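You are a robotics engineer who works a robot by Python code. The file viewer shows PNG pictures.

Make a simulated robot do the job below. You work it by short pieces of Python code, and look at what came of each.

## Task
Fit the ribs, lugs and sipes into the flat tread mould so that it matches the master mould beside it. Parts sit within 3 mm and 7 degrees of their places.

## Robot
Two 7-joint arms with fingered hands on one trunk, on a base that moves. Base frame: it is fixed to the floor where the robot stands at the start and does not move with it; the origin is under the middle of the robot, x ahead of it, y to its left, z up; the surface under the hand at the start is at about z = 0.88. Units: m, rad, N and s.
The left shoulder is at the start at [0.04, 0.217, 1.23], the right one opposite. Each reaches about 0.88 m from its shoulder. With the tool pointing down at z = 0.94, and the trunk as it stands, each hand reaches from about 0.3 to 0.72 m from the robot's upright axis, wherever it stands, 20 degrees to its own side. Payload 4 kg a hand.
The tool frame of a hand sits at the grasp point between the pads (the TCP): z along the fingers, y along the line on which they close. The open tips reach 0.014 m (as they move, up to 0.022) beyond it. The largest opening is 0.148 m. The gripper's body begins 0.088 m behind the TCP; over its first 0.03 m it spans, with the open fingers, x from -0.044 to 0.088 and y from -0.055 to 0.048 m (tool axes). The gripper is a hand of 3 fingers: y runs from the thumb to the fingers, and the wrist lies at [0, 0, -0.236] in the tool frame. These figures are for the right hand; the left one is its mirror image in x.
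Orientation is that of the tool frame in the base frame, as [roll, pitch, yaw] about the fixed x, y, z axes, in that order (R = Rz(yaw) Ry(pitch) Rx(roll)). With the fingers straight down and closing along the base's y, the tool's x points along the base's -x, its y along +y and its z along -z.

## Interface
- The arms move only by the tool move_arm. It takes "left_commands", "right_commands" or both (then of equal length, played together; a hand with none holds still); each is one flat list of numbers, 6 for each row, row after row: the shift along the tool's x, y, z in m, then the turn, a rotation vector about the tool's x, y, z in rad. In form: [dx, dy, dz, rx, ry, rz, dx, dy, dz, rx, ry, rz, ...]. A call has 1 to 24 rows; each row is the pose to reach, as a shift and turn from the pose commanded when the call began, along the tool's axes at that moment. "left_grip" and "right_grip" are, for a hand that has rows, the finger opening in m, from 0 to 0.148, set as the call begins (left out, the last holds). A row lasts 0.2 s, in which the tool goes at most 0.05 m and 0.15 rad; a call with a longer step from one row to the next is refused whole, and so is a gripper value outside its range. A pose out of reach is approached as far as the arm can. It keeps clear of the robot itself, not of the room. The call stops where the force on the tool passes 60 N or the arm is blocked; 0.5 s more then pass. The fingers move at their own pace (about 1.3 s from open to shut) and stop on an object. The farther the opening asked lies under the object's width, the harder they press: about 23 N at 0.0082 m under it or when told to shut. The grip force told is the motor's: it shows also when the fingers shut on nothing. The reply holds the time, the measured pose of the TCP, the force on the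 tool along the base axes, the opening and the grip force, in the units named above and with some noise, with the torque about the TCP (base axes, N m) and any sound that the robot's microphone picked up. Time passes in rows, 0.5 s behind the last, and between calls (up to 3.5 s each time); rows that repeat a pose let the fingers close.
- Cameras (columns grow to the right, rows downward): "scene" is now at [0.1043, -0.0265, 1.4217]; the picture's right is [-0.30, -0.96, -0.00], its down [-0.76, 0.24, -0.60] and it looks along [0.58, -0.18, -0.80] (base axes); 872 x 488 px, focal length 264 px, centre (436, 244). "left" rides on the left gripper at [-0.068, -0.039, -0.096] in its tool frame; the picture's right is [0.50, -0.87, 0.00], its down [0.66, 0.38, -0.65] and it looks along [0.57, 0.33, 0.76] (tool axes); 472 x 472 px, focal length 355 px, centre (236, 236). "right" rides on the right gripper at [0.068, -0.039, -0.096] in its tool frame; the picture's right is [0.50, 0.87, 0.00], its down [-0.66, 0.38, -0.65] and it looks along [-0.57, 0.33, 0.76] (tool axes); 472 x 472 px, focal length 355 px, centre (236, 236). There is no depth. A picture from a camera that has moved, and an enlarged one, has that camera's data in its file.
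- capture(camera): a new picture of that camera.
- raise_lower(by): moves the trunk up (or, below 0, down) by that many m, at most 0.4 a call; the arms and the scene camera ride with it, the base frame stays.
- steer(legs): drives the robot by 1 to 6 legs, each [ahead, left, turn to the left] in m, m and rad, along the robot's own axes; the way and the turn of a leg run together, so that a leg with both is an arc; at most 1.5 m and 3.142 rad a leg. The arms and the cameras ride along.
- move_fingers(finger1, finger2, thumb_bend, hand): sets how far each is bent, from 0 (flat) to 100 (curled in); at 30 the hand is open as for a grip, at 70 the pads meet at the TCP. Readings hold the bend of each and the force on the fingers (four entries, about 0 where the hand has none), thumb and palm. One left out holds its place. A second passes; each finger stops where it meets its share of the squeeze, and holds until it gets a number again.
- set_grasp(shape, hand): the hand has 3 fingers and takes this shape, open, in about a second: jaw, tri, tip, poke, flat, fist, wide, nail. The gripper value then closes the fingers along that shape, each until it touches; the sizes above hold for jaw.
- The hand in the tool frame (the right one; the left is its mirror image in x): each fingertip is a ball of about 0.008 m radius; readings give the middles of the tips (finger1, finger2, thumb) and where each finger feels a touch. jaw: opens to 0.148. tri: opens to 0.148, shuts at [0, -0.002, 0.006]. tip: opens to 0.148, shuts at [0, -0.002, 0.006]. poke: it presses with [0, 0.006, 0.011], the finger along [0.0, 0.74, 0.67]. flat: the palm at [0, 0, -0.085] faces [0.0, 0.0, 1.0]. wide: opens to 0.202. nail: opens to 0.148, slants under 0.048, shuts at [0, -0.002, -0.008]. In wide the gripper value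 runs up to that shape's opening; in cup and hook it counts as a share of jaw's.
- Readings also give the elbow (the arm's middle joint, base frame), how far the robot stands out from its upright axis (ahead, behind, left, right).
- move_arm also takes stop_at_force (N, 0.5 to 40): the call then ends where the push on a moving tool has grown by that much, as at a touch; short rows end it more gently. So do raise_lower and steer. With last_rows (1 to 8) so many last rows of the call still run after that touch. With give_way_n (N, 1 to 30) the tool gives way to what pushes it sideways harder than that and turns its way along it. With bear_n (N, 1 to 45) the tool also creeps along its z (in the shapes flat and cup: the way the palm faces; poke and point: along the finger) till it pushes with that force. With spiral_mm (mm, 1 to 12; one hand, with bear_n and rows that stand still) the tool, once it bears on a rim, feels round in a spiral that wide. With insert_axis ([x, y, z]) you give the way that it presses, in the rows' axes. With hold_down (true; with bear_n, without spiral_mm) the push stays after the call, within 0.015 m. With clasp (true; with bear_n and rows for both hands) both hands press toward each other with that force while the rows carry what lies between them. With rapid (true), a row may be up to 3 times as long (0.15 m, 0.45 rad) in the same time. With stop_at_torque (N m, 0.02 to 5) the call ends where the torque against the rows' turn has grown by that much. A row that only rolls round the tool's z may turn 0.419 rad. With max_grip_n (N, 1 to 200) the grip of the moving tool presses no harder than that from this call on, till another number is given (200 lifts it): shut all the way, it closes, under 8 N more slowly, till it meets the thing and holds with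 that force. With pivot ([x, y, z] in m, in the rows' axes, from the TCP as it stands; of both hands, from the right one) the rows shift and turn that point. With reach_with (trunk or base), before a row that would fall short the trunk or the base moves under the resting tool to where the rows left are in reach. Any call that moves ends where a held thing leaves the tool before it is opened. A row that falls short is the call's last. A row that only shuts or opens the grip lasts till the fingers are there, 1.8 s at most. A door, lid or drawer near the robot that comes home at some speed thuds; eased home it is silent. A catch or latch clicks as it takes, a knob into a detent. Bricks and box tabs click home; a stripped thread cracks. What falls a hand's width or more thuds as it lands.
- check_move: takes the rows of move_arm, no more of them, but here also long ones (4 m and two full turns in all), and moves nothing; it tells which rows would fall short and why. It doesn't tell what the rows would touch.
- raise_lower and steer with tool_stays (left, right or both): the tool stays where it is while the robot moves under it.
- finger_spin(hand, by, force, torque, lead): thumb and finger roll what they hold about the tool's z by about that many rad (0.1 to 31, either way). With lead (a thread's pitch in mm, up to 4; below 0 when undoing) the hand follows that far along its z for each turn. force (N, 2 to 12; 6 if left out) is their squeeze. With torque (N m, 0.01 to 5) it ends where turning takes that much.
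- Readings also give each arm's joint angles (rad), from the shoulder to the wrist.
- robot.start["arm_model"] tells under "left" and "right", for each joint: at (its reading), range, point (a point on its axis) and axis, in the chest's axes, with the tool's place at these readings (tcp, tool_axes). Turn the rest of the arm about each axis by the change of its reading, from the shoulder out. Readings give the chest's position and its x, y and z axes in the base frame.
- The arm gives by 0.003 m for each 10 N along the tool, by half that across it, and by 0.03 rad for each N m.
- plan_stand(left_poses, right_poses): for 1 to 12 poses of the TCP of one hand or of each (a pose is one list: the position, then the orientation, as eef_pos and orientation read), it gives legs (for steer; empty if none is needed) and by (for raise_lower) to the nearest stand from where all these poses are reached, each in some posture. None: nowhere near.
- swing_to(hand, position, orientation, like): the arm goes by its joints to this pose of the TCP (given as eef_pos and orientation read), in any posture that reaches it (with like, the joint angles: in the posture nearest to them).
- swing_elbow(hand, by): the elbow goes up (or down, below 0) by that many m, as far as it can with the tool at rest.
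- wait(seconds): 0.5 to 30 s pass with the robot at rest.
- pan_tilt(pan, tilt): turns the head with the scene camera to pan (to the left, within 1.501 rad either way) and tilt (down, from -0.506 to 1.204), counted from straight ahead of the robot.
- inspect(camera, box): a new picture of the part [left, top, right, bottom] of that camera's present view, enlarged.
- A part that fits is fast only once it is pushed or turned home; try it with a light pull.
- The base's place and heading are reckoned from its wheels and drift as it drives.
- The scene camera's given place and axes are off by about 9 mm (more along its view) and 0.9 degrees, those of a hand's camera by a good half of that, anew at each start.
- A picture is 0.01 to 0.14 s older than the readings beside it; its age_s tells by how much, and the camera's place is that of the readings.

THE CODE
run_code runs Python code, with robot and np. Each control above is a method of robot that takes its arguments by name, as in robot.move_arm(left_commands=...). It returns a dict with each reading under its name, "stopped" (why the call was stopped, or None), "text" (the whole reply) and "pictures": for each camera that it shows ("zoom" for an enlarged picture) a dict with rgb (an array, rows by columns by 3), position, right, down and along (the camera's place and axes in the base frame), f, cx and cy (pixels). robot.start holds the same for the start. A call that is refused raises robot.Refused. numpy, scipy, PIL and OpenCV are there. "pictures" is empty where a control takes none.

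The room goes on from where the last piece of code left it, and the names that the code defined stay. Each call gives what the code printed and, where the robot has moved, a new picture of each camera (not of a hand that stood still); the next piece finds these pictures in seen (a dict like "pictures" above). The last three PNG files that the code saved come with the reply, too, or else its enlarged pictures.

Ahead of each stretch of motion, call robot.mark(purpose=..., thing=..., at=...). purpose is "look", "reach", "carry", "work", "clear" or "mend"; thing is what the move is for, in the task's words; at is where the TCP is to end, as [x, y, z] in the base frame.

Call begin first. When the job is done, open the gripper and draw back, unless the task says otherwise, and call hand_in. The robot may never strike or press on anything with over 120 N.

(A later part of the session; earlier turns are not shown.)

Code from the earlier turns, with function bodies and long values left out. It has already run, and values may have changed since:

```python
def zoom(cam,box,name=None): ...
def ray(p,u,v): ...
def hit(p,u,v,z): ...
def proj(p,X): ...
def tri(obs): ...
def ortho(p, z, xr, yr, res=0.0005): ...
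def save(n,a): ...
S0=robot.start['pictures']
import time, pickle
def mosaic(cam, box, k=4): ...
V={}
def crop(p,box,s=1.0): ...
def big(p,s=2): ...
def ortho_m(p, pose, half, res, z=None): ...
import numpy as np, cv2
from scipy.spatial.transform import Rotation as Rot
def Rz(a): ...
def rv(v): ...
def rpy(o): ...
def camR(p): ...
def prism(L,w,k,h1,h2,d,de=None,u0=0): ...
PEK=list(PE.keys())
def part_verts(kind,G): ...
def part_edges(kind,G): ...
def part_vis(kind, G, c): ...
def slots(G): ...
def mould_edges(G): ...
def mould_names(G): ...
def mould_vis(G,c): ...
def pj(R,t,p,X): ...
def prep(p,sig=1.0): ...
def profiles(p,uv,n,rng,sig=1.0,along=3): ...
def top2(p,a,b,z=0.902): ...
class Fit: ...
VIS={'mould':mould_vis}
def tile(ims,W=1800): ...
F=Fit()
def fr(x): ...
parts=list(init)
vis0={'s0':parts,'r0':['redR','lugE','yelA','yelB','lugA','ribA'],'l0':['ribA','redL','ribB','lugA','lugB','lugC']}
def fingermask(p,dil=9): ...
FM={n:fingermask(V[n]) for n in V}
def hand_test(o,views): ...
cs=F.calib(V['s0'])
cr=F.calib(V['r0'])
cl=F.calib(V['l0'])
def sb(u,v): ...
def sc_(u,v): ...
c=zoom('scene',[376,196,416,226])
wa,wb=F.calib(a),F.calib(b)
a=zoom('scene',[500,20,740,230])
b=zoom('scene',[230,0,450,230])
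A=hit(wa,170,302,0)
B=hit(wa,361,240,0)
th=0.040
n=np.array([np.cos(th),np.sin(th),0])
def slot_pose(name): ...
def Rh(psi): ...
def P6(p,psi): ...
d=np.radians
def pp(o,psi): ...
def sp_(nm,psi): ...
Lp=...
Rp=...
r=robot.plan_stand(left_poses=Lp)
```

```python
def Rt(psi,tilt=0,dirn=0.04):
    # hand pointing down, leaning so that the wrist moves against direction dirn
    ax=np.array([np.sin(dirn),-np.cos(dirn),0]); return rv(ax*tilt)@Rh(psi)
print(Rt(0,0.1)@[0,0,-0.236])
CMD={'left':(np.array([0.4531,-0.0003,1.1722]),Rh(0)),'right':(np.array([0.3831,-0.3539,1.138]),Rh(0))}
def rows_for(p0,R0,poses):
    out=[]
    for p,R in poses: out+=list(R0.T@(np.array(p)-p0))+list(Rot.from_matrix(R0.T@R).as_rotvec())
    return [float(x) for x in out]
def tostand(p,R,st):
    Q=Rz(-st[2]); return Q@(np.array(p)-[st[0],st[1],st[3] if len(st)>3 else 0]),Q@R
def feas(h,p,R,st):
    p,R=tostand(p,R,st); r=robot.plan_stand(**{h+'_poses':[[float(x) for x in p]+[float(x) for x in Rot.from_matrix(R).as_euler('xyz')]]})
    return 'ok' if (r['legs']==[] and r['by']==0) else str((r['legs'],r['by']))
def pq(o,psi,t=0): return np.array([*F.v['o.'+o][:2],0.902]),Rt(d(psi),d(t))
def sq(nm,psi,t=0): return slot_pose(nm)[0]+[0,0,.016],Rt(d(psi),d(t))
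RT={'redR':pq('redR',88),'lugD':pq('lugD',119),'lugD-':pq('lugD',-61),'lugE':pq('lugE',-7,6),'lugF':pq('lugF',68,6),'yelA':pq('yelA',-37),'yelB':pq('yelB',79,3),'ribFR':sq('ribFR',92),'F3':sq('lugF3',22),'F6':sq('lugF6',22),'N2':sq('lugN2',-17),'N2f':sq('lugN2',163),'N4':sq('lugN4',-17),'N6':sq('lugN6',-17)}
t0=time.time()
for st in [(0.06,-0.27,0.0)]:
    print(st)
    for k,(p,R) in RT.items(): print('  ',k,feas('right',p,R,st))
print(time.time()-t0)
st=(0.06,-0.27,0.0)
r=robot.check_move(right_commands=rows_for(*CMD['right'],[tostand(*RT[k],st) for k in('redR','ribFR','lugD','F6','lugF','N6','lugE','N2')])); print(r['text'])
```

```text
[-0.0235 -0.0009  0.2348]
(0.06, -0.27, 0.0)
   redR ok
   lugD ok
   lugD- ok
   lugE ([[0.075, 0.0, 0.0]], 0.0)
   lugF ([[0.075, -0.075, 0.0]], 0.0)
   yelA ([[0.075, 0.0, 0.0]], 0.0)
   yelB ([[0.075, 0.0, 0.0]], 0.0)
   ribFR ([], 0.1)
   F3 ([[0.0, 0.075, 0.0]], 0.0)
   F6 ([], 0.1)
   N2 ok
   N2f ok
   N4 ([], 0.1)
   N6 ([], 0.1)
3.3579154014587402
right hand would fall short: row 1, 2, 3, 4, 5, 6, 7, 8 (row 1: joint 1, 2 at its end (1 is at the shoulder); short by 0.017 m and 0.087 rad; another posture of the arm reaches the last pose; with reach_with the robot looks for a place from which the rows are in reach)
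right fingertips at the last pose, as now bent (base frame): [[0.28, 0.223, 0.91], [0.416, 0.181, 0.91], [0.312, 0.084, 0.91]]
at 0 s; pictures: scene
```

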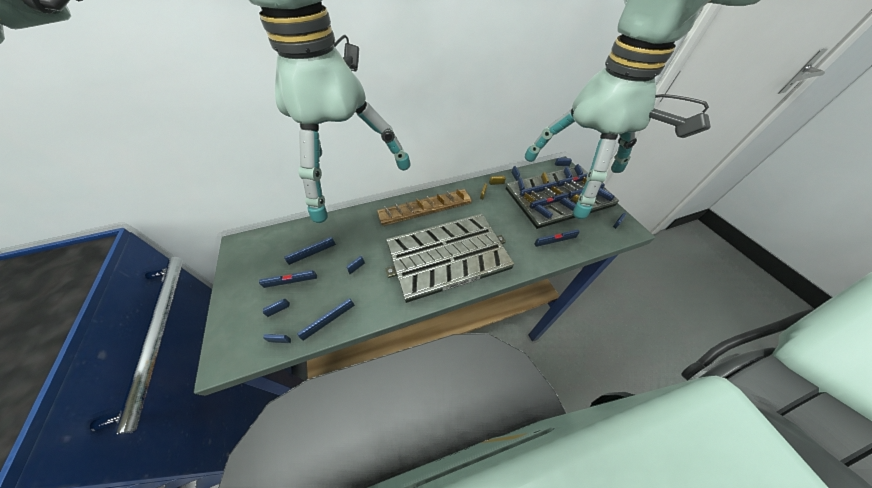

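```python
src3=r'''
class Arm:
    def __init__(s,m):
        s.q0=np.array(m['at']);s.rng=np.array(m['range']);s.P=np.array(m['point']);s.A=np.array(m['axis']);s.A/=np.linalg.norm(s.A,axis=1)[:,None]
        s.tcp=np.array(m['tcp']);U,_,Vt=np.linalg.svd(np.array(m['tool_axes']).T);s.R=U@Vt
    def fk(s,q):
        R=np.eye(3);t=np.zeros(3);P=[];A=[]
        for i in range(7):
            P.append(R@s.P[i]+t);A.append(R@s.A[i]);a=s.A[i];th=q[i]-s.q0[i]
            K=np.array([[0,-a[2],a[1]],[a[2],0,-a[0]],[-a[1],a[0],0]]);Q=np.eye(3)+np.sin(th)*K+(1-np.cos(th))*K@K
            t=t+R@(s.P[i]-Q@s.P[i]);R=R@Q
        return R@s.tcp+t,R@s.R,np.array(P),np.array(A)
    def ik(s,p,R,q,it=60,center=0.0):
        q=np.array(q,float);mid=s.rng.mean(1);half=(s.rng[:,1]-s.rng[:,0])/2
        for k in range(it):
            x,Rc,P,A=s.fk(q);D=R@Rc.T;w=np.array([D[2,1]-D[1,2],D[0,2]-D[2,0],D[1,0]-D[0,1]])/2
            if np.trace(D)<1: w=Rot.from_matrix(D).as_rotvec()
            e=np.r_[p-x,0.3*w];J=np.vstack([np.cross(A,x-P).T,0.3*A.T])
            Jp=J.T@np.linalg.inv(J@J.T+1e-4*np.eye(6));dq=Jp@e
            if center and k<it-10: dq+=(np.eye(7)-np.linalg.pinv(J)@J)@(-center*((q-mid)/half)**7)
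            m=np.abs(dq).max(); dq*=min(1,0.4/(m+1e-12)); q=np.clip(q+dq,s.rng[:,0],s.rng[:,1])
            if np.linalg.norm(e)<1e-5 and (not center or k>=it-10): break
        return q,np.linalg.norm(e)
    def margin(s,q): return np.minimum(q-s.rng[:,0],s.rng[:,1]-q)
'''
exec(src3)
ARM={h:Arm(robot.start['arm_model'][h]) for h in('left','right')}
CH=np.array([0.0039,-0.0017,1.2282])
rs=np.random.RandomState(0)
def sols(h,p,R,st,n=12):
    p,R=tostand(p,R,st);p=p-CH;out=[];a=ARM[h]
    for i in range(n):
        q,e=a.ik(p,R,a.rng[:,0]+rs.rand(7)*(a.rng[:,1]-a.rng[:,0]),center=0.5)
        if e<1e-3 and not any(np.abs(q-o).max()<0.15 for o in out): out.append(q)
    return sorted(out,key=lambda q:-a.margin(q).min())
st=(0.06,-0.27,0.0,0.0)
for k in('redR','lugE','lugF','ribFR','F3','N2','N6'):
    print(k)
    for q in sols('right',*RT[k],st)[:3]: print('   ',np.round(q,2),round(ARM['right'].margin(q).min(),2),'elbow',np.round(ARM['right'].fk(q)[2][3],2))
```

```text
redR
    [ 1.52  0.76 -1.87  2.27 -2.29  1.6   1.1 ] 0.24 elbow [ 0.32 -0.45 -0.02]
    [ 1.35  0.78 -1.65  2.27  1.87 -1.8  -1.04] 0.24 elbow [ 0.31 -0.45 -0.06]
lugE
    [ 1.37  0.48 -1.5   1.17  1.86 -1.68 -0.24] 0.88 elbow [ 0.37 -0.36 -0.06]
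    [ 1.22  0.45 -1.19  1.17  1.75 -1.9  -0.2 ] 0.85 elbow [ 0.36 -0.35 -0.1 ]
    [ 0.95 -0.24  0.43  1.17  1.71  2.43  0.47] 0.16 elbow [ 0.34 -0.14 -0.18]
lugF
    [ 1.17  0.63 -0.98  0.95  1.7  -1.88 -1.95] 0.91 elbow [ 0.33 -0.41 -0.1 ]
    [ 1.47  0.68 -1.74  0.95 -1.94  1.47  0.23] 0.83 elbow [ 0.34 -0.42 -0.03]
    [ 1.17 -0.05  0.97  0.95  1.61  2.07 -1.01] 0.35 elbow [ 0.38 -0.22 -0.12]
ribFR
    [ 1.42  0.14 -1.65  1.71  1.98 -1.8  -1.02] 0.54 elbow [ 0.4  -0.23 -0.05]
    [ 1.59  0.11 -1.86  1.71 -2.04  1.53  1.13] 0.51 elbow [ 0.4  -0.22  0.  ]
    [ 0.96  0.03 -1.05  1.71  2.8   2.86  0.03] 0.0 elbow [ 0.34 -0.2  -0.19]
F3
    [ 1.52 -0.12 -1.78  1.34 -2.06  1.63  2.17] 0.28 elbow [ 0.39 -0.14 -0.02]
N2
    [ 1.45 -0.21 -1.72  1.64  1.99 -1.75  1.13] 0.19 elbow [ 0.38 -0.11 -0.04]
N6
    [ 1.49  0.23 -1.77  2.1   1.92 -1.7   1.13] 0.42 elbow [ 0.4  -0.27 -0.03]
    [ 1.86  0.07 -2.18  2.1  -1.89  1.08 -2.77] 0.23 elbow [ 0.39 -0.22  0.09]
    [ 1.21  0.24 -1.46  2.1  -2.64  2.19  2.9 ] 0.1 elbow [ 0.38 -0.27 -0.12]
at 0 s; pictures: none, as the robot has not moved
```

```python
Mi=np.diag([1.,-1,1]); Mx=np.diag([-1.,1,1])
def mirror(p,R): return Mi@p, Mi@R@Mx
st=(0.06,-0.27,0.0,0.0)
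def chk(h,poses):
    r=robot.check_move(**{h+'_commands':rows_for(*CMD[h],poses)}); return r['text'].split('\n')[0]
for k in RT:
    p,R=mirror(*tostand(*RT[k],st))
    mid=(p+CMD['left'][0])/2
    from scipy.spatial.transform import Slerp
    ps=np.arctan2(R[1,1]*0+(-R[0,1]),R[1,1]); ps=ps if ps>-1.0 else ps+2*np.pi
    print(k,round(np.degrees(ps)),chk('left',[(mid,Rh(ps/2)),(p,R)]))
```

```text
redR 92 every row is in reach
lugD 61 every row is in reach
lugD- 241 every row is in reach
lugE 187 left hand would fall short: row 2 (row 2: joint 7 at its end (1 is at the shoulder); short by 0.044 m and 1.1 rad; another posture of the arm reaches the last pose; with reach_with the robot looks for a place from which the rows are in reach)
lugF 112 every row is in reach
yelA 217 left hand would fall short: row 2 (row 2: joint 7 at its end (1 is at the shoulder); short by 0.016 m and 0.454 rad; another posture of the arm reaches the last pose; with reach_with the robot looks for a place from which the rows are in reach)
yelB 101 every row is in reach
ribFR 88 every row is in reach
F3 158 every row is in reach
F6 158 every row is in reach
N2 197 every row is in reach
N2f 17 every row is in reach
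N4 197 every row is in reach
N6 197 every row is in reach
at 0 s; pictures: scene
```

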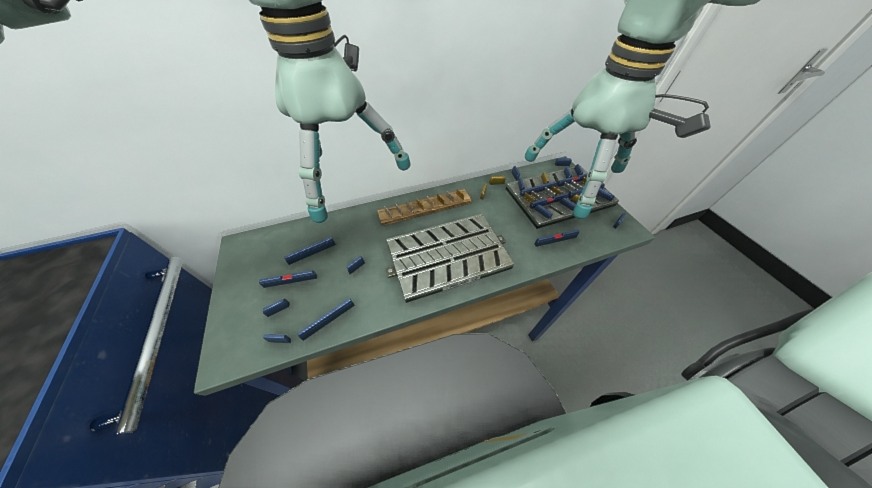

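```python
def rows_for(p0,R0,poses):
    out=[];prev=np.zeros(3)
    for p,R in poses:
        v=Rot.from_matrix(R0.T@R).as_rotvec(); a=np.linalg.norm(v)
        if a>1.0:
            alt=v*(1-2*np.pi/a)
            if np.linalg.norm(alt-prev)<np.linalg.norm(v-prev): v=alt
        prev=v; out+=list(R0.T@(np.array(p)-p0))+list(v)
    return [float(x) for x in out]
LT={'ribA':(pq('ribA',104),104),'redL':(pq('redL',85),85),'ribB':(pq('ribB',113),113),'lugA':(pq('lugA',119),119),'lugB':(pq('lugB',105),105),'lugC':(pq('lugC',70),70),
    'ribNR':(sq('ribNR',92),92),'ribNL':(sq('ribNL',92),92),'ribFL':(sq('ribFL',92),92),'F1':(sq('lugF1',202),202),'F4':(sq('lugF4',202),202),'N1':(sq('lugN1',163),163),
    'rack1':((np.array([.63,-.053,.91]),Rh(d(199))),199),'rack8':((np.array([.637,-.266,.91]),Rh(d(199))),199),'s1':(sq('sipe1',199),199),'s11':(sq('sipe11',199),199)}
RT2={k:(RT[k],ps) for k,ps in dict(redR=88,lugD=119,lugE=-7,lugF=68,yelA=-37,yelB=79,ribFR=92,F3=22,F6=22,N2=-17,N4=-17,N6=-17).items()}
RT2['yelA2']=(pq('yelA',143),143)
qref={'left':np.array([1.6,0.3,-1.8,1.6,-2.0,1.55,0.5]),'right':np.array([1.6,0.3,-1.8,1.6,-2.0,1.55,1.0])}
for st in [(0.05,-0.25,0.0,0.0)]:
    for h,T in(('left',LT),('right',RT2)):
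        for k,((p,R),ps) in T.items():
            p1,R1=tostand(p,R,st); q0=qref[h].copy(); q0[6]=(-1.3+d(ps)) if h=='left' else (2.3-d(ps))
            q,e=ARM[h].ik(p1-CH,R1,q0,center=0.3)
            if h=='right': p1,R1=mirror(p1,R1); ps=180-ps
            txt=chk('left',[(CMD['left'][0]*(1-f)+p1*f,Rh(d(ps)*f)) for f in(1/3,2/3)]+[(p1,R1)])
            print(h,k,np.round(q,2),round(e,4),round(ARM[h].margin(q).min(),2),txt[:130])
```

```text
left ribA [ 1.5   0.99 -1.76  1.48 -2.05  1.57  0.28] 0.0 0.8 every row is in reach
left redL [ 1.45  1.21 -1.71  1.67 -2.11  1.58 -0.08] 0.0 0.75 every row is in reach
left ribB [ 1.34  1.38 -1.66  2.26 -2.3   1.62  0.83] 0.0 0.25 every row is in reach
left lugA [ 1.51  0.99 -1.8   1.94 -2.17  1.58  1.  ] 0.0 0.58 every row is in reach
left lugB [ 1.36  1.4  -1.64  1.86 -2.15  1.58  0.26] 0.0 0.66 every row is in reach
left lugC [ 1.22  1.57 -1.55  2.08 -2.19  1.54 -0.26] 0.0 0.43 every row is in reach
left ribNR [ 1.6   0.27 -1.88  2.   -2.12  1.52  1.33] 0.0 0.51 every row is in reach
left ribNL [ 1.57  0.64 -1.88  2.2  -2.21  1.58  1.14] 0.0 0.32 every row is in reach
left ribFL [ 1.58  0.62 -1.86  2.   -2.14  1.56  0.96] 0.0 0.52 every row is in reach
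left F1 [ 1.38  0.71 -1.56  1.9  -2.32  1.82  2.57] 0.0 0.43 every row is in reach
left F4 [ 1.35  0.4  -1.52  1.77 -2.4   1.92  2.7 ] 0.0 0.3 every row is in reach
left N1 [ 1.44  0.8  -1.74  2.34 -2.35  1.75  2.3 ] 0.0 0.18 every row is in reach
left rack1 [ 1.51  0.52 -1.75  1.32 -2.05  1.62  2.22] 0.0 0.78 every row is in reach
left rack8 [ 1.49  0.   -1.75  0.95 -2.03  1.66  2.35] 0.0 0.4 every row is in reach
left s1 [ 1.3   0.8  -1.5   2.13 -2.41  1.9   2.61] 0.0 0.38 every row is in reach
left s11 [ 1.29  0.17 -1.49  1.8  -2.51  2.04  2.82] 0.0 0.18 every row is in reach
right redR [ 1.53  0.82 -1.87  2.24 -2.27  1.59  1.02] 0.0 0.27 every row is in reach
right lugD [ 1.4   1.32 -1.69  2.07 -2.22  1.6  -0.21] 0.0 0.45 every row is in reach
right lugE [ 1.5   0.48 -1.78  1.1  -2.    1.48  1.9 ] 0.0 0.79 every row is in reach
right lugF [ 1.46  0.65 -1.73  0.8  -1.91  1.48  0.11] 0.0 0.77 every row is in reach
right yelA [ 1.43  0.28 -1.64  1.17 -2.17  1.71  2.59] 0.0 0.41 every row is in reach
right yelB [ 1.52  0.35 -1.81  1.09 -1.97  1.52  0.5 ] 0.0 0.75 every row is in reach
right ribFR [ 1.59  0.16 -1.86  1.72 -2.04  1.52  1.09] 0.0 0.56 every row is in reach
right F3 [ 1.53 -0.07 -1.79  1.37 -2.05  1.62  2.15] 0.0 0.33 every row is in reach
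right F6 [ 1.55  0.25 -1.81  1.67 -2.08  1.59  2.14] 0.0 0.65 every row is in reach
right N2 [ 1.25 -0.15 -1.5   1.68 -2.6   2.12  2.93] 0.0 0.07 every row is in reach
right N4 [ 1.23  0.07 -1.48  1.92 -2.63  2.17  2.92] 0.0 0.09 every row is in reach
right N6 [ 1.22  0.3  -1.46  2.11 -2.61  2.17  2.87] 0.0 0.13 every row is in reach
right yelA2 [ 1.52  0.27 -1.82  1.17 -1.97  1.56 -0.48] 0.0 0.67 every row is in reach
at 0 s; pictures: scene
```

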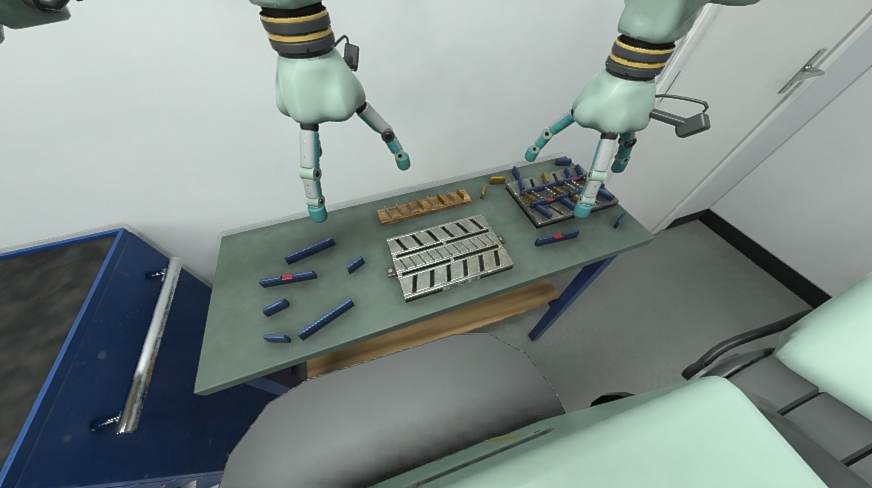

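```python
for z in(0.05,0.15,0.2,0.25,0.3,0.35):
    pts_=[hit(cr,1750,137,z),hit(cr,1560,85,z),hit(cr,1880,122,z),hit(cl,1618,420,z),hit(cl,1603,315,z),hit(cl,940,680,z)]
    print(z,[np.round(np.hypot(*p[:2]),3) for p in pts_],np.round(pts_[0][:2],3))
a=zoom('scene',[480,200,760,380]); a.update(cam='scene',pid='s0',R0=camR(a)); a=F.calib(a)
print('leg foot',hit(a,198,384,0),hit(a,188,368,0),hit(a,212,378,0))
for z in(0.1,0.2,0.3,0.4): print(z,'shelf front',hit(a,268,270,z),hit(a,10,361,z))
```

```text
0.05 [np.float64(0.32), np.float64(0.278), np.float64(0.349), np.float64(0.347), np.float64(0.319), np.float64(0.356)] [0.217 0.235]
0.15 [np.float64(0.289), np.float64(0.272), np.float64(0.305), np.float64(0.302), np.float64(0.289), np.float64(0.313)] [0.225 0.182]
0.2 [np.float64(0.277), np.float64(0.271), np.float64(0.285), np.float64(0.282), np.float64(0.276), np.float64(0.294)] [0.229 0.155]
0.25 [np.float64(0.266), np.float64(0.272), np.float64(0.268), np.float64(0.264), np.float64(0.266), np.float64(0.277)] [0.233 0.129]
0.3 [np.float64(0.259), np.float64(0.275), np.float64(0.252), np.float64(0.249), np.float64(0.258), np.float64(0.263)] [0.238 0.102]
0.35 [np.float64(0.253), np.float64(0.279), np.float64(0.24), np.float64(0.236), np.float64(0.252), np.float64(0.251)] [0.242 0.075]
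leg foot [ 0.3756 -0.6432  0.    ] [ 0.409  -0.6402  0.    ] [ 0.3777 -0.6752  0.    ]
0.1 shelf front [ 0.5135 -0.8473  0.1   ] [ 0.4966 -0.2903  0.1   ]
0.2 shelf front [ 0.4825 -0.7849  0.2   ] [ 0.4669 -0.2702  0.2   ]
0.3 shelf front [ 0.4515 -0.7224  0.3   ] [ 0.4372 -0.2501  0.3   ]
0.4 shelf front [ 0.4205 -0.6599  0.4   ] [ 0.4075 -0.23    0.4   ]
at 0 s; pictures: 146_zoom.png
```

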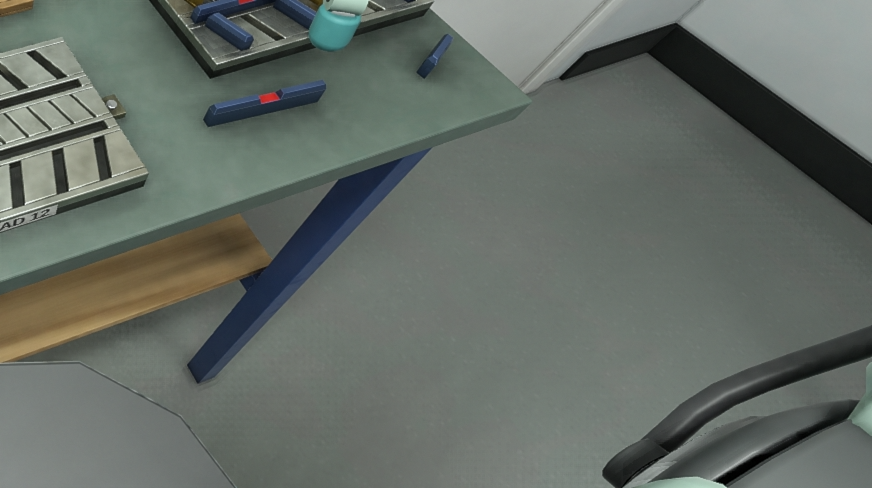

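```python
robot.mark(purpose='reach',thing='ribs, lugs and sipes',at=[0.503,-0.25,1.172])
r=robot.steer(legs=[[0.05,-0.25,0.0]]); print(r['text']); LAST=r
```

```text
t: 2.7
left_eef_pos: [0.5025, -0.255, 1.1722]
left_orientation: [-3.141, -0.002, 3.141]
left_wrist_force: [0.3, 0.3, 0.1]
left_wrist_torque: [0.0, -0.03, -0.02]
left_width: 0.1478
left_grip_force: 0.0
left_shape: jaw
left_bend: [30.0, 30.0, 30.0]
left_finger forces: [0.0, 0.1, 0.0, 0.0, 0.1, 0.0]
left_fingertips: [[-0.0707, 0.041, 0.0058], [0.0708, 0.0409, 0.0059], [-0.001, -0.082, 0.0068]]
left_joint angles: [1.988, 0.225, -1.573, 1.602, -1.834, 2.019, -0.848]
left_elbow: [0.4225, 0.0141, 1.3761]
right_eef_pos: [0.4341, -0.6086, 1.1397]
right_orientation: [3.139, -0.001, 3.138]
right_wrist_force: [-0.6, 0.2, -1.1]
right_wrist_torque: [-0.01, 0.01, 0.03]
right_width: 0.1479
right_grip_force: 0.2
right_shape: jaw
right_bend: [30.0, 30.0, 30.0]
right_finger forces: [0.0, 0.1, 0.1, 0.0, 0.0, 0.0]
right_fingertips: [[0.0707, 0.0409, 0.0058], [-0.0712, 0.0416, 0.0067], [0.0005, -0.0819, 0.0067]]
right_joint angles: [-0.361, 2.227, 0.431, 2.047, -1.475, 1.538, 1.78]
right_elbow: [0.1926, -0.7533, 1.4396]
trunk travel left (down, up): [-0.4, 0.106]
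robot x, y, heading: [0.0495, -0.2518, -0.0]
stands out: [0.548, 0.276, 0.324, 0.582]
chest position: [0.0545, -0.2563, 1.2287]
chest axes: [[1.0, -0.0027, -0.004], [0.0027, 1.0, 0.0012], [0.004, -0.0013, 1.0]]
head pan, tilt: [-0.3, 0.918]
at 3 s; pictures: scene, right, left
```

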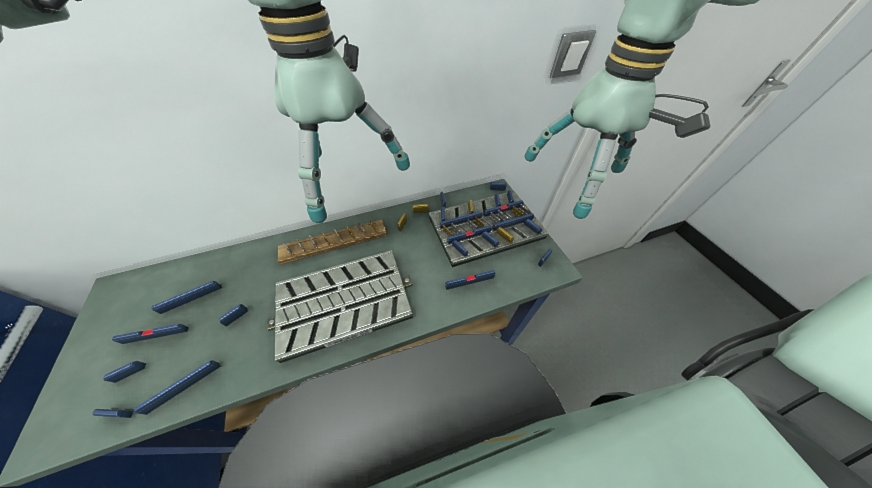

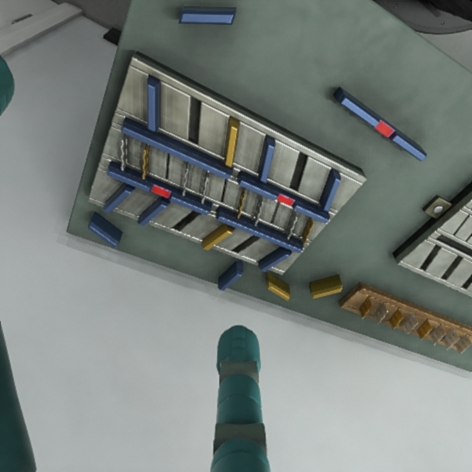

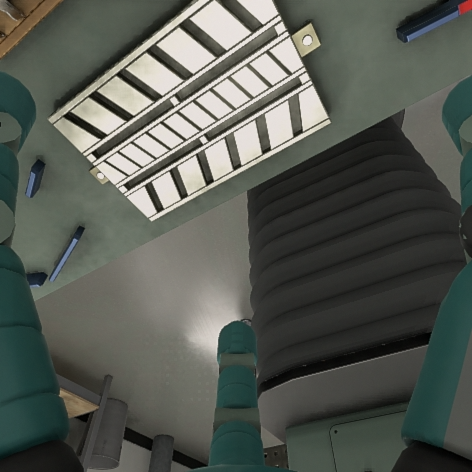

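```python
V['s1']=mosaic('scene',[80,160,580,430],6)
V['r1']=mosaic('right',[60,0,472,345],4)
V['l1']=mosaic('left',[0,0,472,300],4)
for n in('s0','r0','l0'): V[n]['epoch']='A'
F.add('ep.A',np.zeros(6),[.006,.006,.0005,.0005,.0005,.012])
for n in('s1','r1','l1'): F.add_view(n,V[n]); FM[n]=fingermask(V[n])
sw=zoom('scene',[520,10,640,100]); sw.update(cam='scene',pid='s1',R0=camR(sw))
save('a.png',F.draw('s1',parts+['mould'],sc=0.6))
c1=F.calib(V['s1']); c2=F.calib(V['r1'])
mp=(0.5595,-0.553,0.898,0.040)
save('b.png',np.vstack([ortho_m(c1,mp,(0.11,0.16),0.00025),ortho_m(c2,mp,(0.11,0.16),0.00025)]))
save('c.png',sw['rgb'])
```

```text
at 3 s; pictures: a.png, b.png, c.png
```

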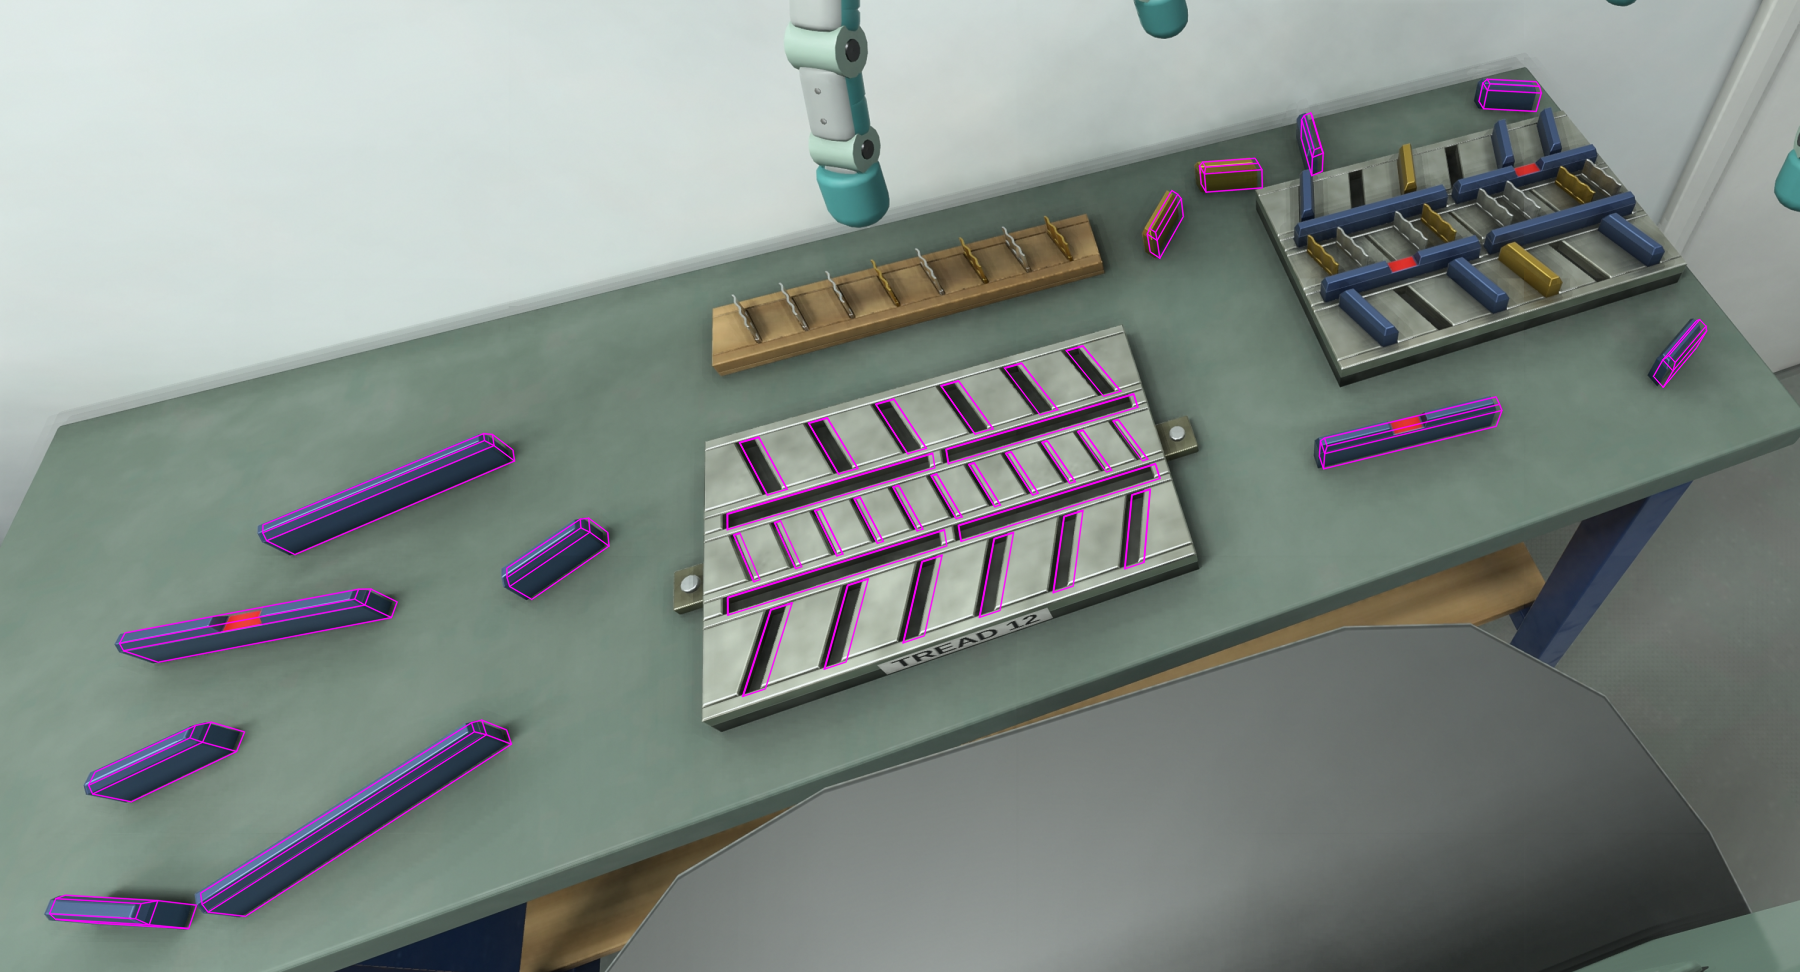

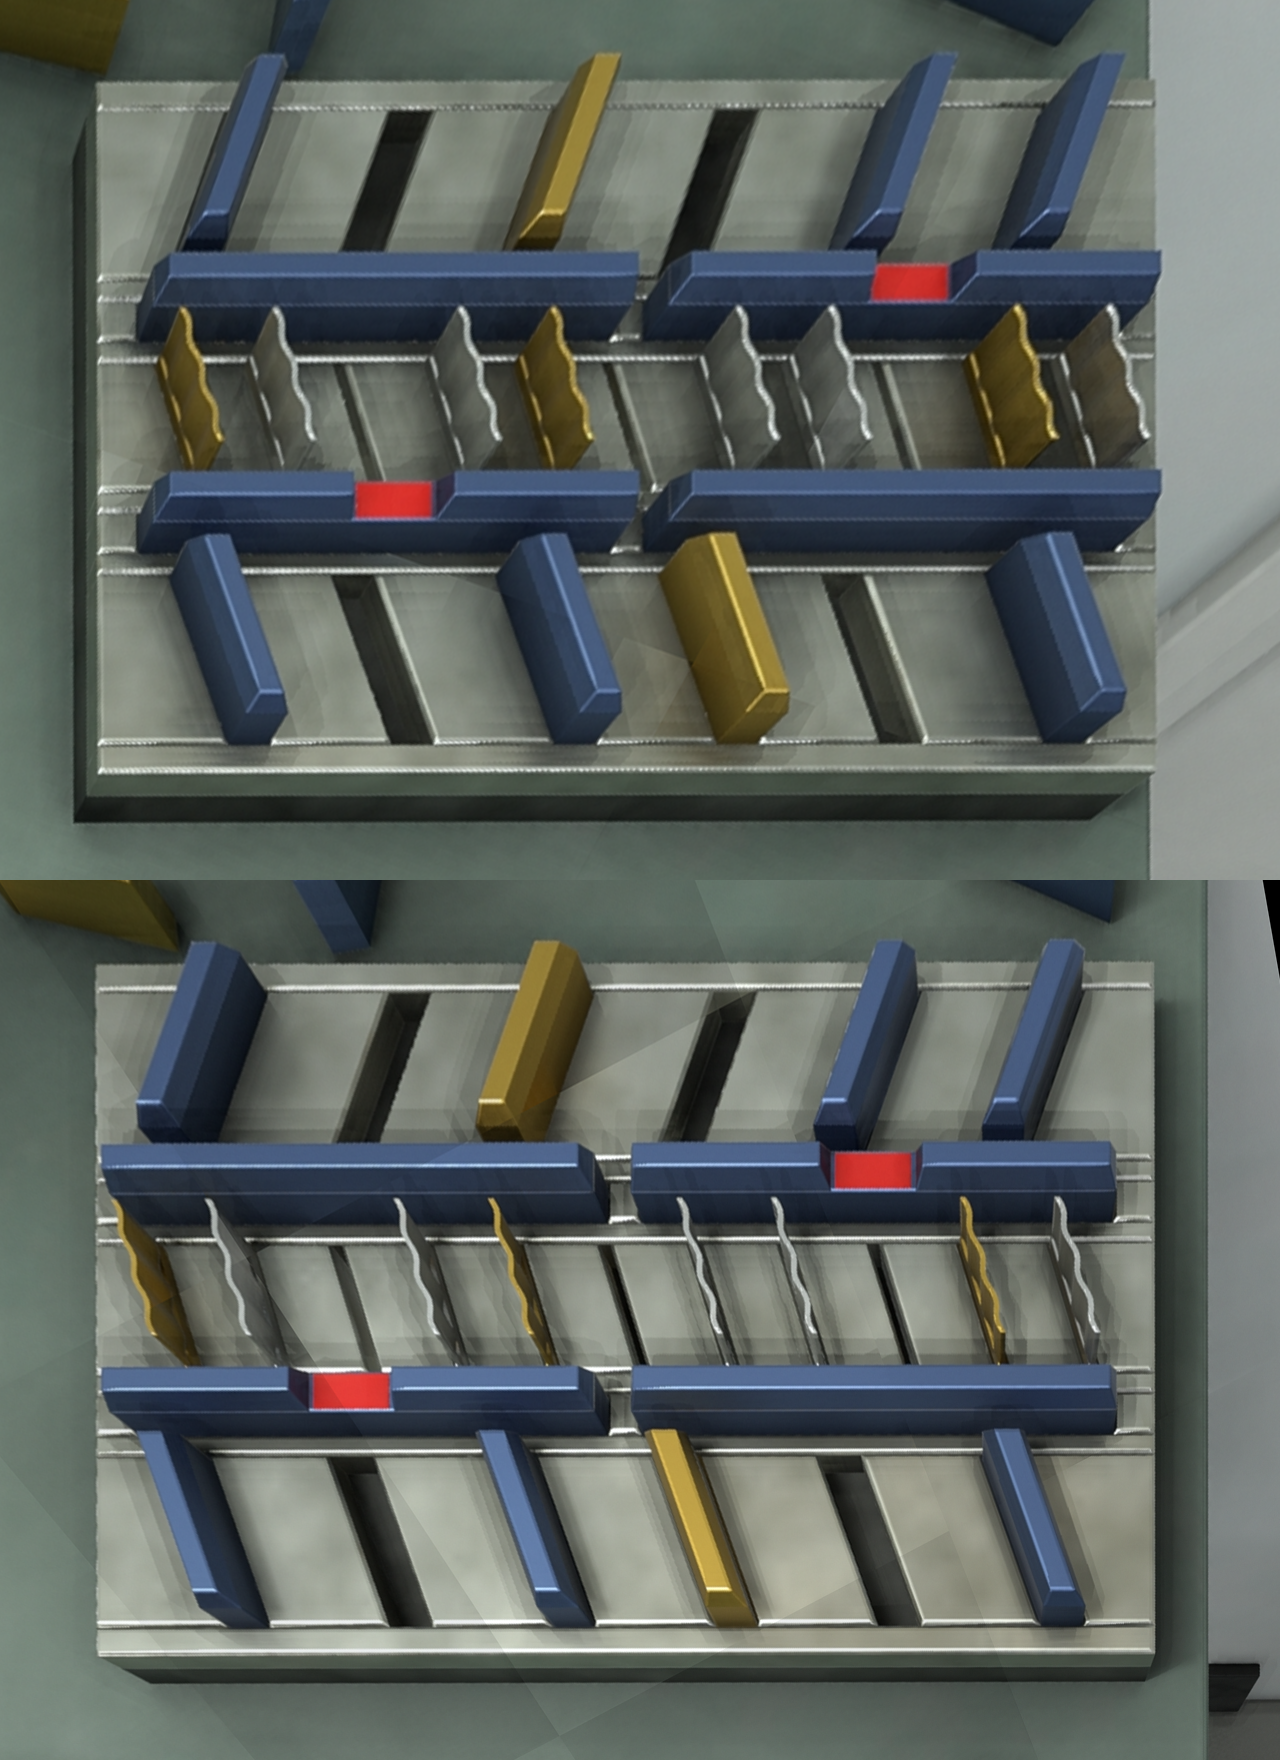

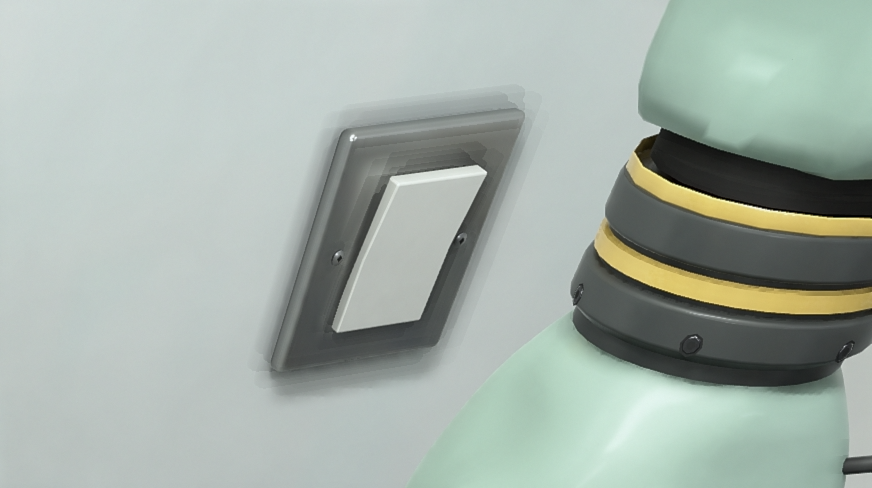

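```python
def mould_vis(G,c):
    E=mould_edges(G); t=E[:,1]-E[:,0]; t/=np.linalg.norm(t,axis=1)[:,None]
    inw=np.cross([0,0,1.],t); n=inw*G['cz']+np.array([0,0,G['c']]); n/=np.linalg.norm(n,axis=1)[:,None]
    dd=c-E.mean(1); dd/=np.linalg.norm(dd,axis=1)[:,None]
    low=(np.arange(len(E))%8)<4; fac=(n*dd).sum(1)>0
    return np.where(low==fac,1,0)
VIS['mould']=mould_vis
_old=open('lib2.py').read()
_new=_old.replace("        pk=(g[:,1:-1]","""        if k in('mould','rack'):
            tw=EW[ei,1]-EW[ei,0]; inw=np.cross([0,0,1.],tw); inw/=np.linalg.norm(inw,axis=1)[:,None]
            Xs=EW[ei,0]*(1-al[:,None])+EW[ei,1]*al[:,None]; sg=-np.sign(((pj(R,t,p,Xs+1e-3*inw)-uv)*n).sum(1))
            g=np.maximum(gr.mean(2)*sg[:,None],0)
        pk=(g[:,1:-1]""")
_new=_new[:_new.index("EDGES={")]
open('lib2b.py','w').write(_new); exec(_new); F.__class__=Fit
F.add('G.c',0.0008,0.0);F.add('G.cz',0.0008,0.0)
F.add('o.master',[0.5595,-0.553,0.898,0.04+np.pi,0,0],[.01,.01,.005,.02,0,0]);F.kind['master']='mould'
MN=mould_names(F.G())
vis0.update({'s1':parts,'r1':['redR','lugD','lugE','lugF','yelA','yelB'],'l1':['lugA','ribB','redR']})
# first move the new views onto the old model, then free everything
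for vn in('s1','r1','l1'):
    F.pr['n.'+vn][1][:]=[.005]*3+[.01]*3
    for rng in(14,9,5,3):
        F.match(vn,'mould',rng,step=25,mask=FM[vn])
        for o in vis0[vn]: F.match(vn,o,rng,step=10,mask=FM[vn],sil=rng>5)
        e=F.solve(['n.'+vn],[m for m in F.M if m['v']==vn],sig=max(1,rng/4))
    print(vn,e,F.v['n.'+vn]); F.pr['n.'+vn][1][:]=[.0005]*3+[.0015]*3
def allfree(): return [n for n in F.v if n!='o.master']
print(F.solve(allfree()))
for rng in(4,3):
    for vn in vis0:
        F.match(vn,'mould',rng,step=25,mask=FM[vn])
        for o in vis0[vn]: F.match(vn,o,rng,step=8,mask=FM[vn])
    print(F.solve(allfree(),iters=2))
def showG(): print({k:float(round(x*1000,2)) for k,x in F.G().items()})
showG()
for n in F.v:
    if n[:2] in('ca','ep','n.') or n=='o.mould': print(n,F.v[n],F.sd[n])
s0=dict(S0['scene'],cam='scene',pid='s0',epoch='A',R0=camR(S0['scene'])); s0=F.calib(s0)
s1=dict(seen['scene'],cam='scene',pid='s1',R0=camR(seen['scene'])); s1=F.calib(s1)
print('door handle plate top',tri([(s0,824,48),(s1,787,59)]), 'corner',tri([(s0,709,208),(s1,686,221)]))
swc=F.calib(sw)
def onwall(p,u,v,D=0.72):
    dd=ray(p,u,v);o=p['position'];nn=np.array([np.cos(.04),np.sin(.04),0]);return o+dd*(D-o@nn)/(dd@nn)
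print([onwall(swc,*x) for x in((343,130),(523,108),(273,372),(436,346))])
c2=F.calib(V['r1']); save('a.png',crop(V['r1'],[0,0,700,1100],1.2)['rgb'])
```

```text
s1 0.4521502726427502 [-0.0022 -0.0032  0.0001  0.0009 -0.0009 -0.0017]
r1 0.5282195576526083 [-0.0014 -0.0043 -0.0004  0.0013 -0.0012 -0.0016]
l1 0.528161199632329 [-0.0015 -0.0034  0.001   0.0022 -0.0012 -0.0028]
0.4169458570092991
0.3505838289269845
0.34134497998326196
{'rL': 116.94, 'rw': 9.25, 'h1': 19.94, 'h2': 25.19, 'd': 1.78, 'rde': 1.87, 'lL': 44.28, 'lw': 9.29, 'lk': 352.17, 'ld': 1.77, 'lde': 1.91, 'rx': 26.43, 'ry': 63.03, 'sRL': 118.0, 'sRw': 10.57, 'lx': 57.93, 'lp': 40.69, 'lyF': -0.02, 'lyN': -0.0, 'sLL': 45.6, 'sLw': 10.38, 'sp': 22.37, 'sy': 0.05, 'sk': 306.71, 'sSL': 34.79, 'sSw': 2.77, 'c': 0.8, 'cz': 0.8, 'zt': 877.4}
cam.scene [-0.      0.0028  0.0071  0.0077  0.0015  0.0017] [0.0022 0.0022 0.0032 0.0013 0.0024 0.0029]
cam.left [-0.0008  0.0032 -0.0073 -0.0102 -0.0082 -0.0032] [0.0021 0.0021 0.0024 0.0017 0.0026 0.0028]
cam.right [-0.0009 -0.002   0.0022  0.0021  0.0014 -0.0033] [0.0022 0.0021 0.0026 0.0014 0.0025 0.0028]
n.s0 [ 0.0002  0.     -0.0001 -0.0003 -0.0002 -0.0002] [0.0004 0.0004 0.0004 0.0011 0.0011 0.0012]
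n.r0 [-0.0001  0.0001  0.0002 -0.0005  0.0003  0.0006] [0.0004 0.0004 0.0004 0.0011 0.0012 0.0012]
n.l0 [-0.     -0.0001 -0.0003 -0.0002 -0.0002  0.0001] [0.0004 0.0004 0.0004 0.0012 0.0013 0.0012]
o.mould [ 0.4578 -0.1641  0.8986  0.0421  0.      0.    ] [0.0022 0.0023 0.0025 0.0035 0.     0.    ]
ep.A [ 0.0005  0.002  -0.0001 -0.0002  0.0001  0.0019] [0.0012 0.0016 0.0004 0.0005 0.0005 0.0011]
n.s1 [-0.0002 -0.      0.      0.0002  0.0001  0.0002] [0.0004 0.0004 0.0004 0.0011 0.0011 0.0012]
n.r1 [ 0.0001 -0.0001 -0.0003  0.0004 -0.0002 -0.0004] [0.0004 0.0004 0.0004 0.0012 0.0012 0.0012]
n.l1 [ 0.      0.0001  0.0004  0.0009  0.0004 -0.0002] [0.0004 0.0004 0.0004 0.0012 0.0013 0.0012]
door handle plate top (array([ 0.8121, -1.7717,  1.0785]), array([0.0003, 0.0003])) corner (array([ 0.8029, -2.2379,  0.1085]), array([0.0043, 0.0043]))
[array([ 0.7509, -0.7565,  1.2388]), array([ 0.7544, -0.8447,  1.2388]), array([ 0.7509, -0.7589,  1.151 ]), array([ 0.7545, -0.8473,  1.1508])]
at 3 s; pictures: a.png
```

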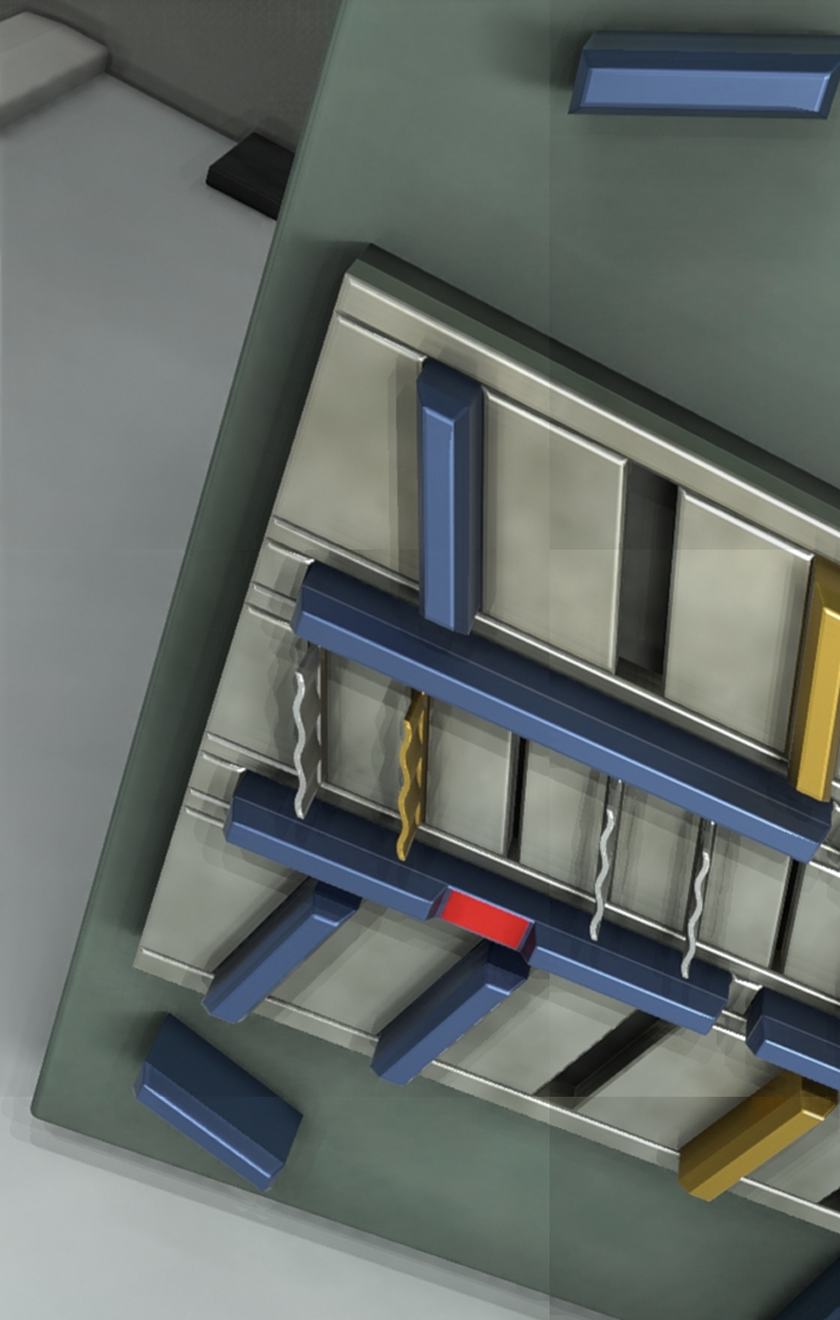

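```python
nn=np.array([np.cos(.042),np.sin(.042),0])
for x in((108,71),(235,139),(255,132)): 
    w=hit(c2,x[0]/1.2,x[1]/1.2,0); print('wall/skirt',w,w@nn)
print('table far edge',hit(c2,40/1.2,1117/1.2,.8774)@nn,hit(c2,620/1.2,1318/1.2,.8774)@nn)
for o in('lugE','lugF','yelB'): print(o,F.v['o.'+o],F.v['o.'+o][:2]@nn[:2])
LAY={'ribNL':'red','ribNR':'rib','ribFL':'rib','ribFR':'red','lugF1':'lug+','lugF3':'lug+','lugF4':'lug+','lugF6':'lug+','lugN1':'lug-','lugN2':'lug-','lugN4':'lug-','lugN6':'lug-'}
SIP={1:'S',2:'G',4:'S',5:'S',7:'G',8:'S',10:'S',11:'G'}
F.v['o.master'][:4]=[0.5605,-0.551,0.8986,0.042+np.pi]
emp=lambda i: MN[i] not in('lugF2','lugF5','lugN3','lugN5','sipe3','sipe6','sipe9')
for rng in(10,6,3):
    for vn in('s1','r1'): F.match(vn,'master',rng,step=8,skip=emp)
    F.solve(['o.master'],[m for m in F.M if m['o']=='master'],sig=max(1,rng/4))
print(F.v['o.master'],F.stat('s1','master'),F.stat('r1','master'))
g=F.G();Ro,to=F.pose('master')
for nm,k in LAY.items():
    cx,cy,a,*_=slots(g)[nm]; o='M'+nm; p=Ro@[cx,cy,-0.008]+to; x0=np.array([*p,a+F.v['o.master'][3],0,0]); F.add('o.'+o,x0,[.002,.002,.003,.03,.03,.03]);F.kind[o]=k
    for rng in(6,4,3):
        for vn in('s1','r1'): F.match(vn,o,rng,step=8,skip=lambda i:PEK[i][0]<4)
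        F.solve(['o.'+o],[m for m in F.M if m['o']==o])
    print(nm,np.round((F.v['o.'+o]-x0)*1000,1),'bottom under plate',round((F.v['o.'+o][2]-to[2])*1000,1))
save('a.png',F.draw('r1',['M'+n for n in LAY]+['master'],[100,180,1250,1130],1.4))
F.M=[m for m in F.M if not(m['o'][0]=='M' or m['o']=='master')]
```

```text
wall/skirt [ 0.7584 -0.9493  0.    ] 0.7178859630159865
wall/skirt [ 0.7554 -0.8698  0.    ] 0.7182043243223816
wall/skirt [ 0.7452 -0.86    0.    ] 0.7084484305630976
table far edge 0.7051966867338196 0.7057016289038978
lugE [ 0.6889 -0.4698 -0.1282] 0.6685759745621297
lugF [ 0.6948 -0.6469 -1.9458] 0.6670560831826593
yelB [ 0.674  -0.3986 -1.7687] 0.6566900331819283
[ 0.5626 -0.5492  0.8987  3.1842  0.      0.    ] (146, 0.26, 0.29) (222, 0.76, 0.97)
ribNL [ 0.2  0.1 -1.3 -4.8  4.5 -5.3] bottom under plate -9.3
ribNR [ 0.2 -0.  -1.1 -4.5  5.2 -3.6] bottom under plate -9.1
ribFL [ 0.1  0.2 -1.1 -3.2  3.7 -4.6] bottom under plate -9.1
ribFR [ 0.  -0.1 -0.9 -4.3  2.1 -3.8] bottom under plate -8.9
lugF1 [ 0.   0.2 -0.8 -2.7  8.5  7.6] bottom under plate -8.8
lugF3 [-0.   0.6 -0.6 -6.8 -9.4  9. ] bottom under plate -8.6
lugF4 [ 0.1  0.1 -0.9 -6.2  3.7 -0.8] bottom under plate -8.9
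lugF6 [ 0.3 -0.  -1.  -3.1  3.7  3.6] bottom under plate -9.0
lugN1 [ 0.1 -0.2 -1.2 -2.6  8.3  4. ] bottom under plate -9.2
lugN2 [-0.1  0.1 -1.   0.8  1.   0.6] bottom under plate -9.0
lugN4 [ 0.2  0.1 -1.3  3.8 -2.3  0.3] bottom under plate -9.3
lugN6 [ 0.  -0.4 -0.7  2.6  4.1  4.7] bottom under plate -8.7
at 3 s; pictures: a.png
```

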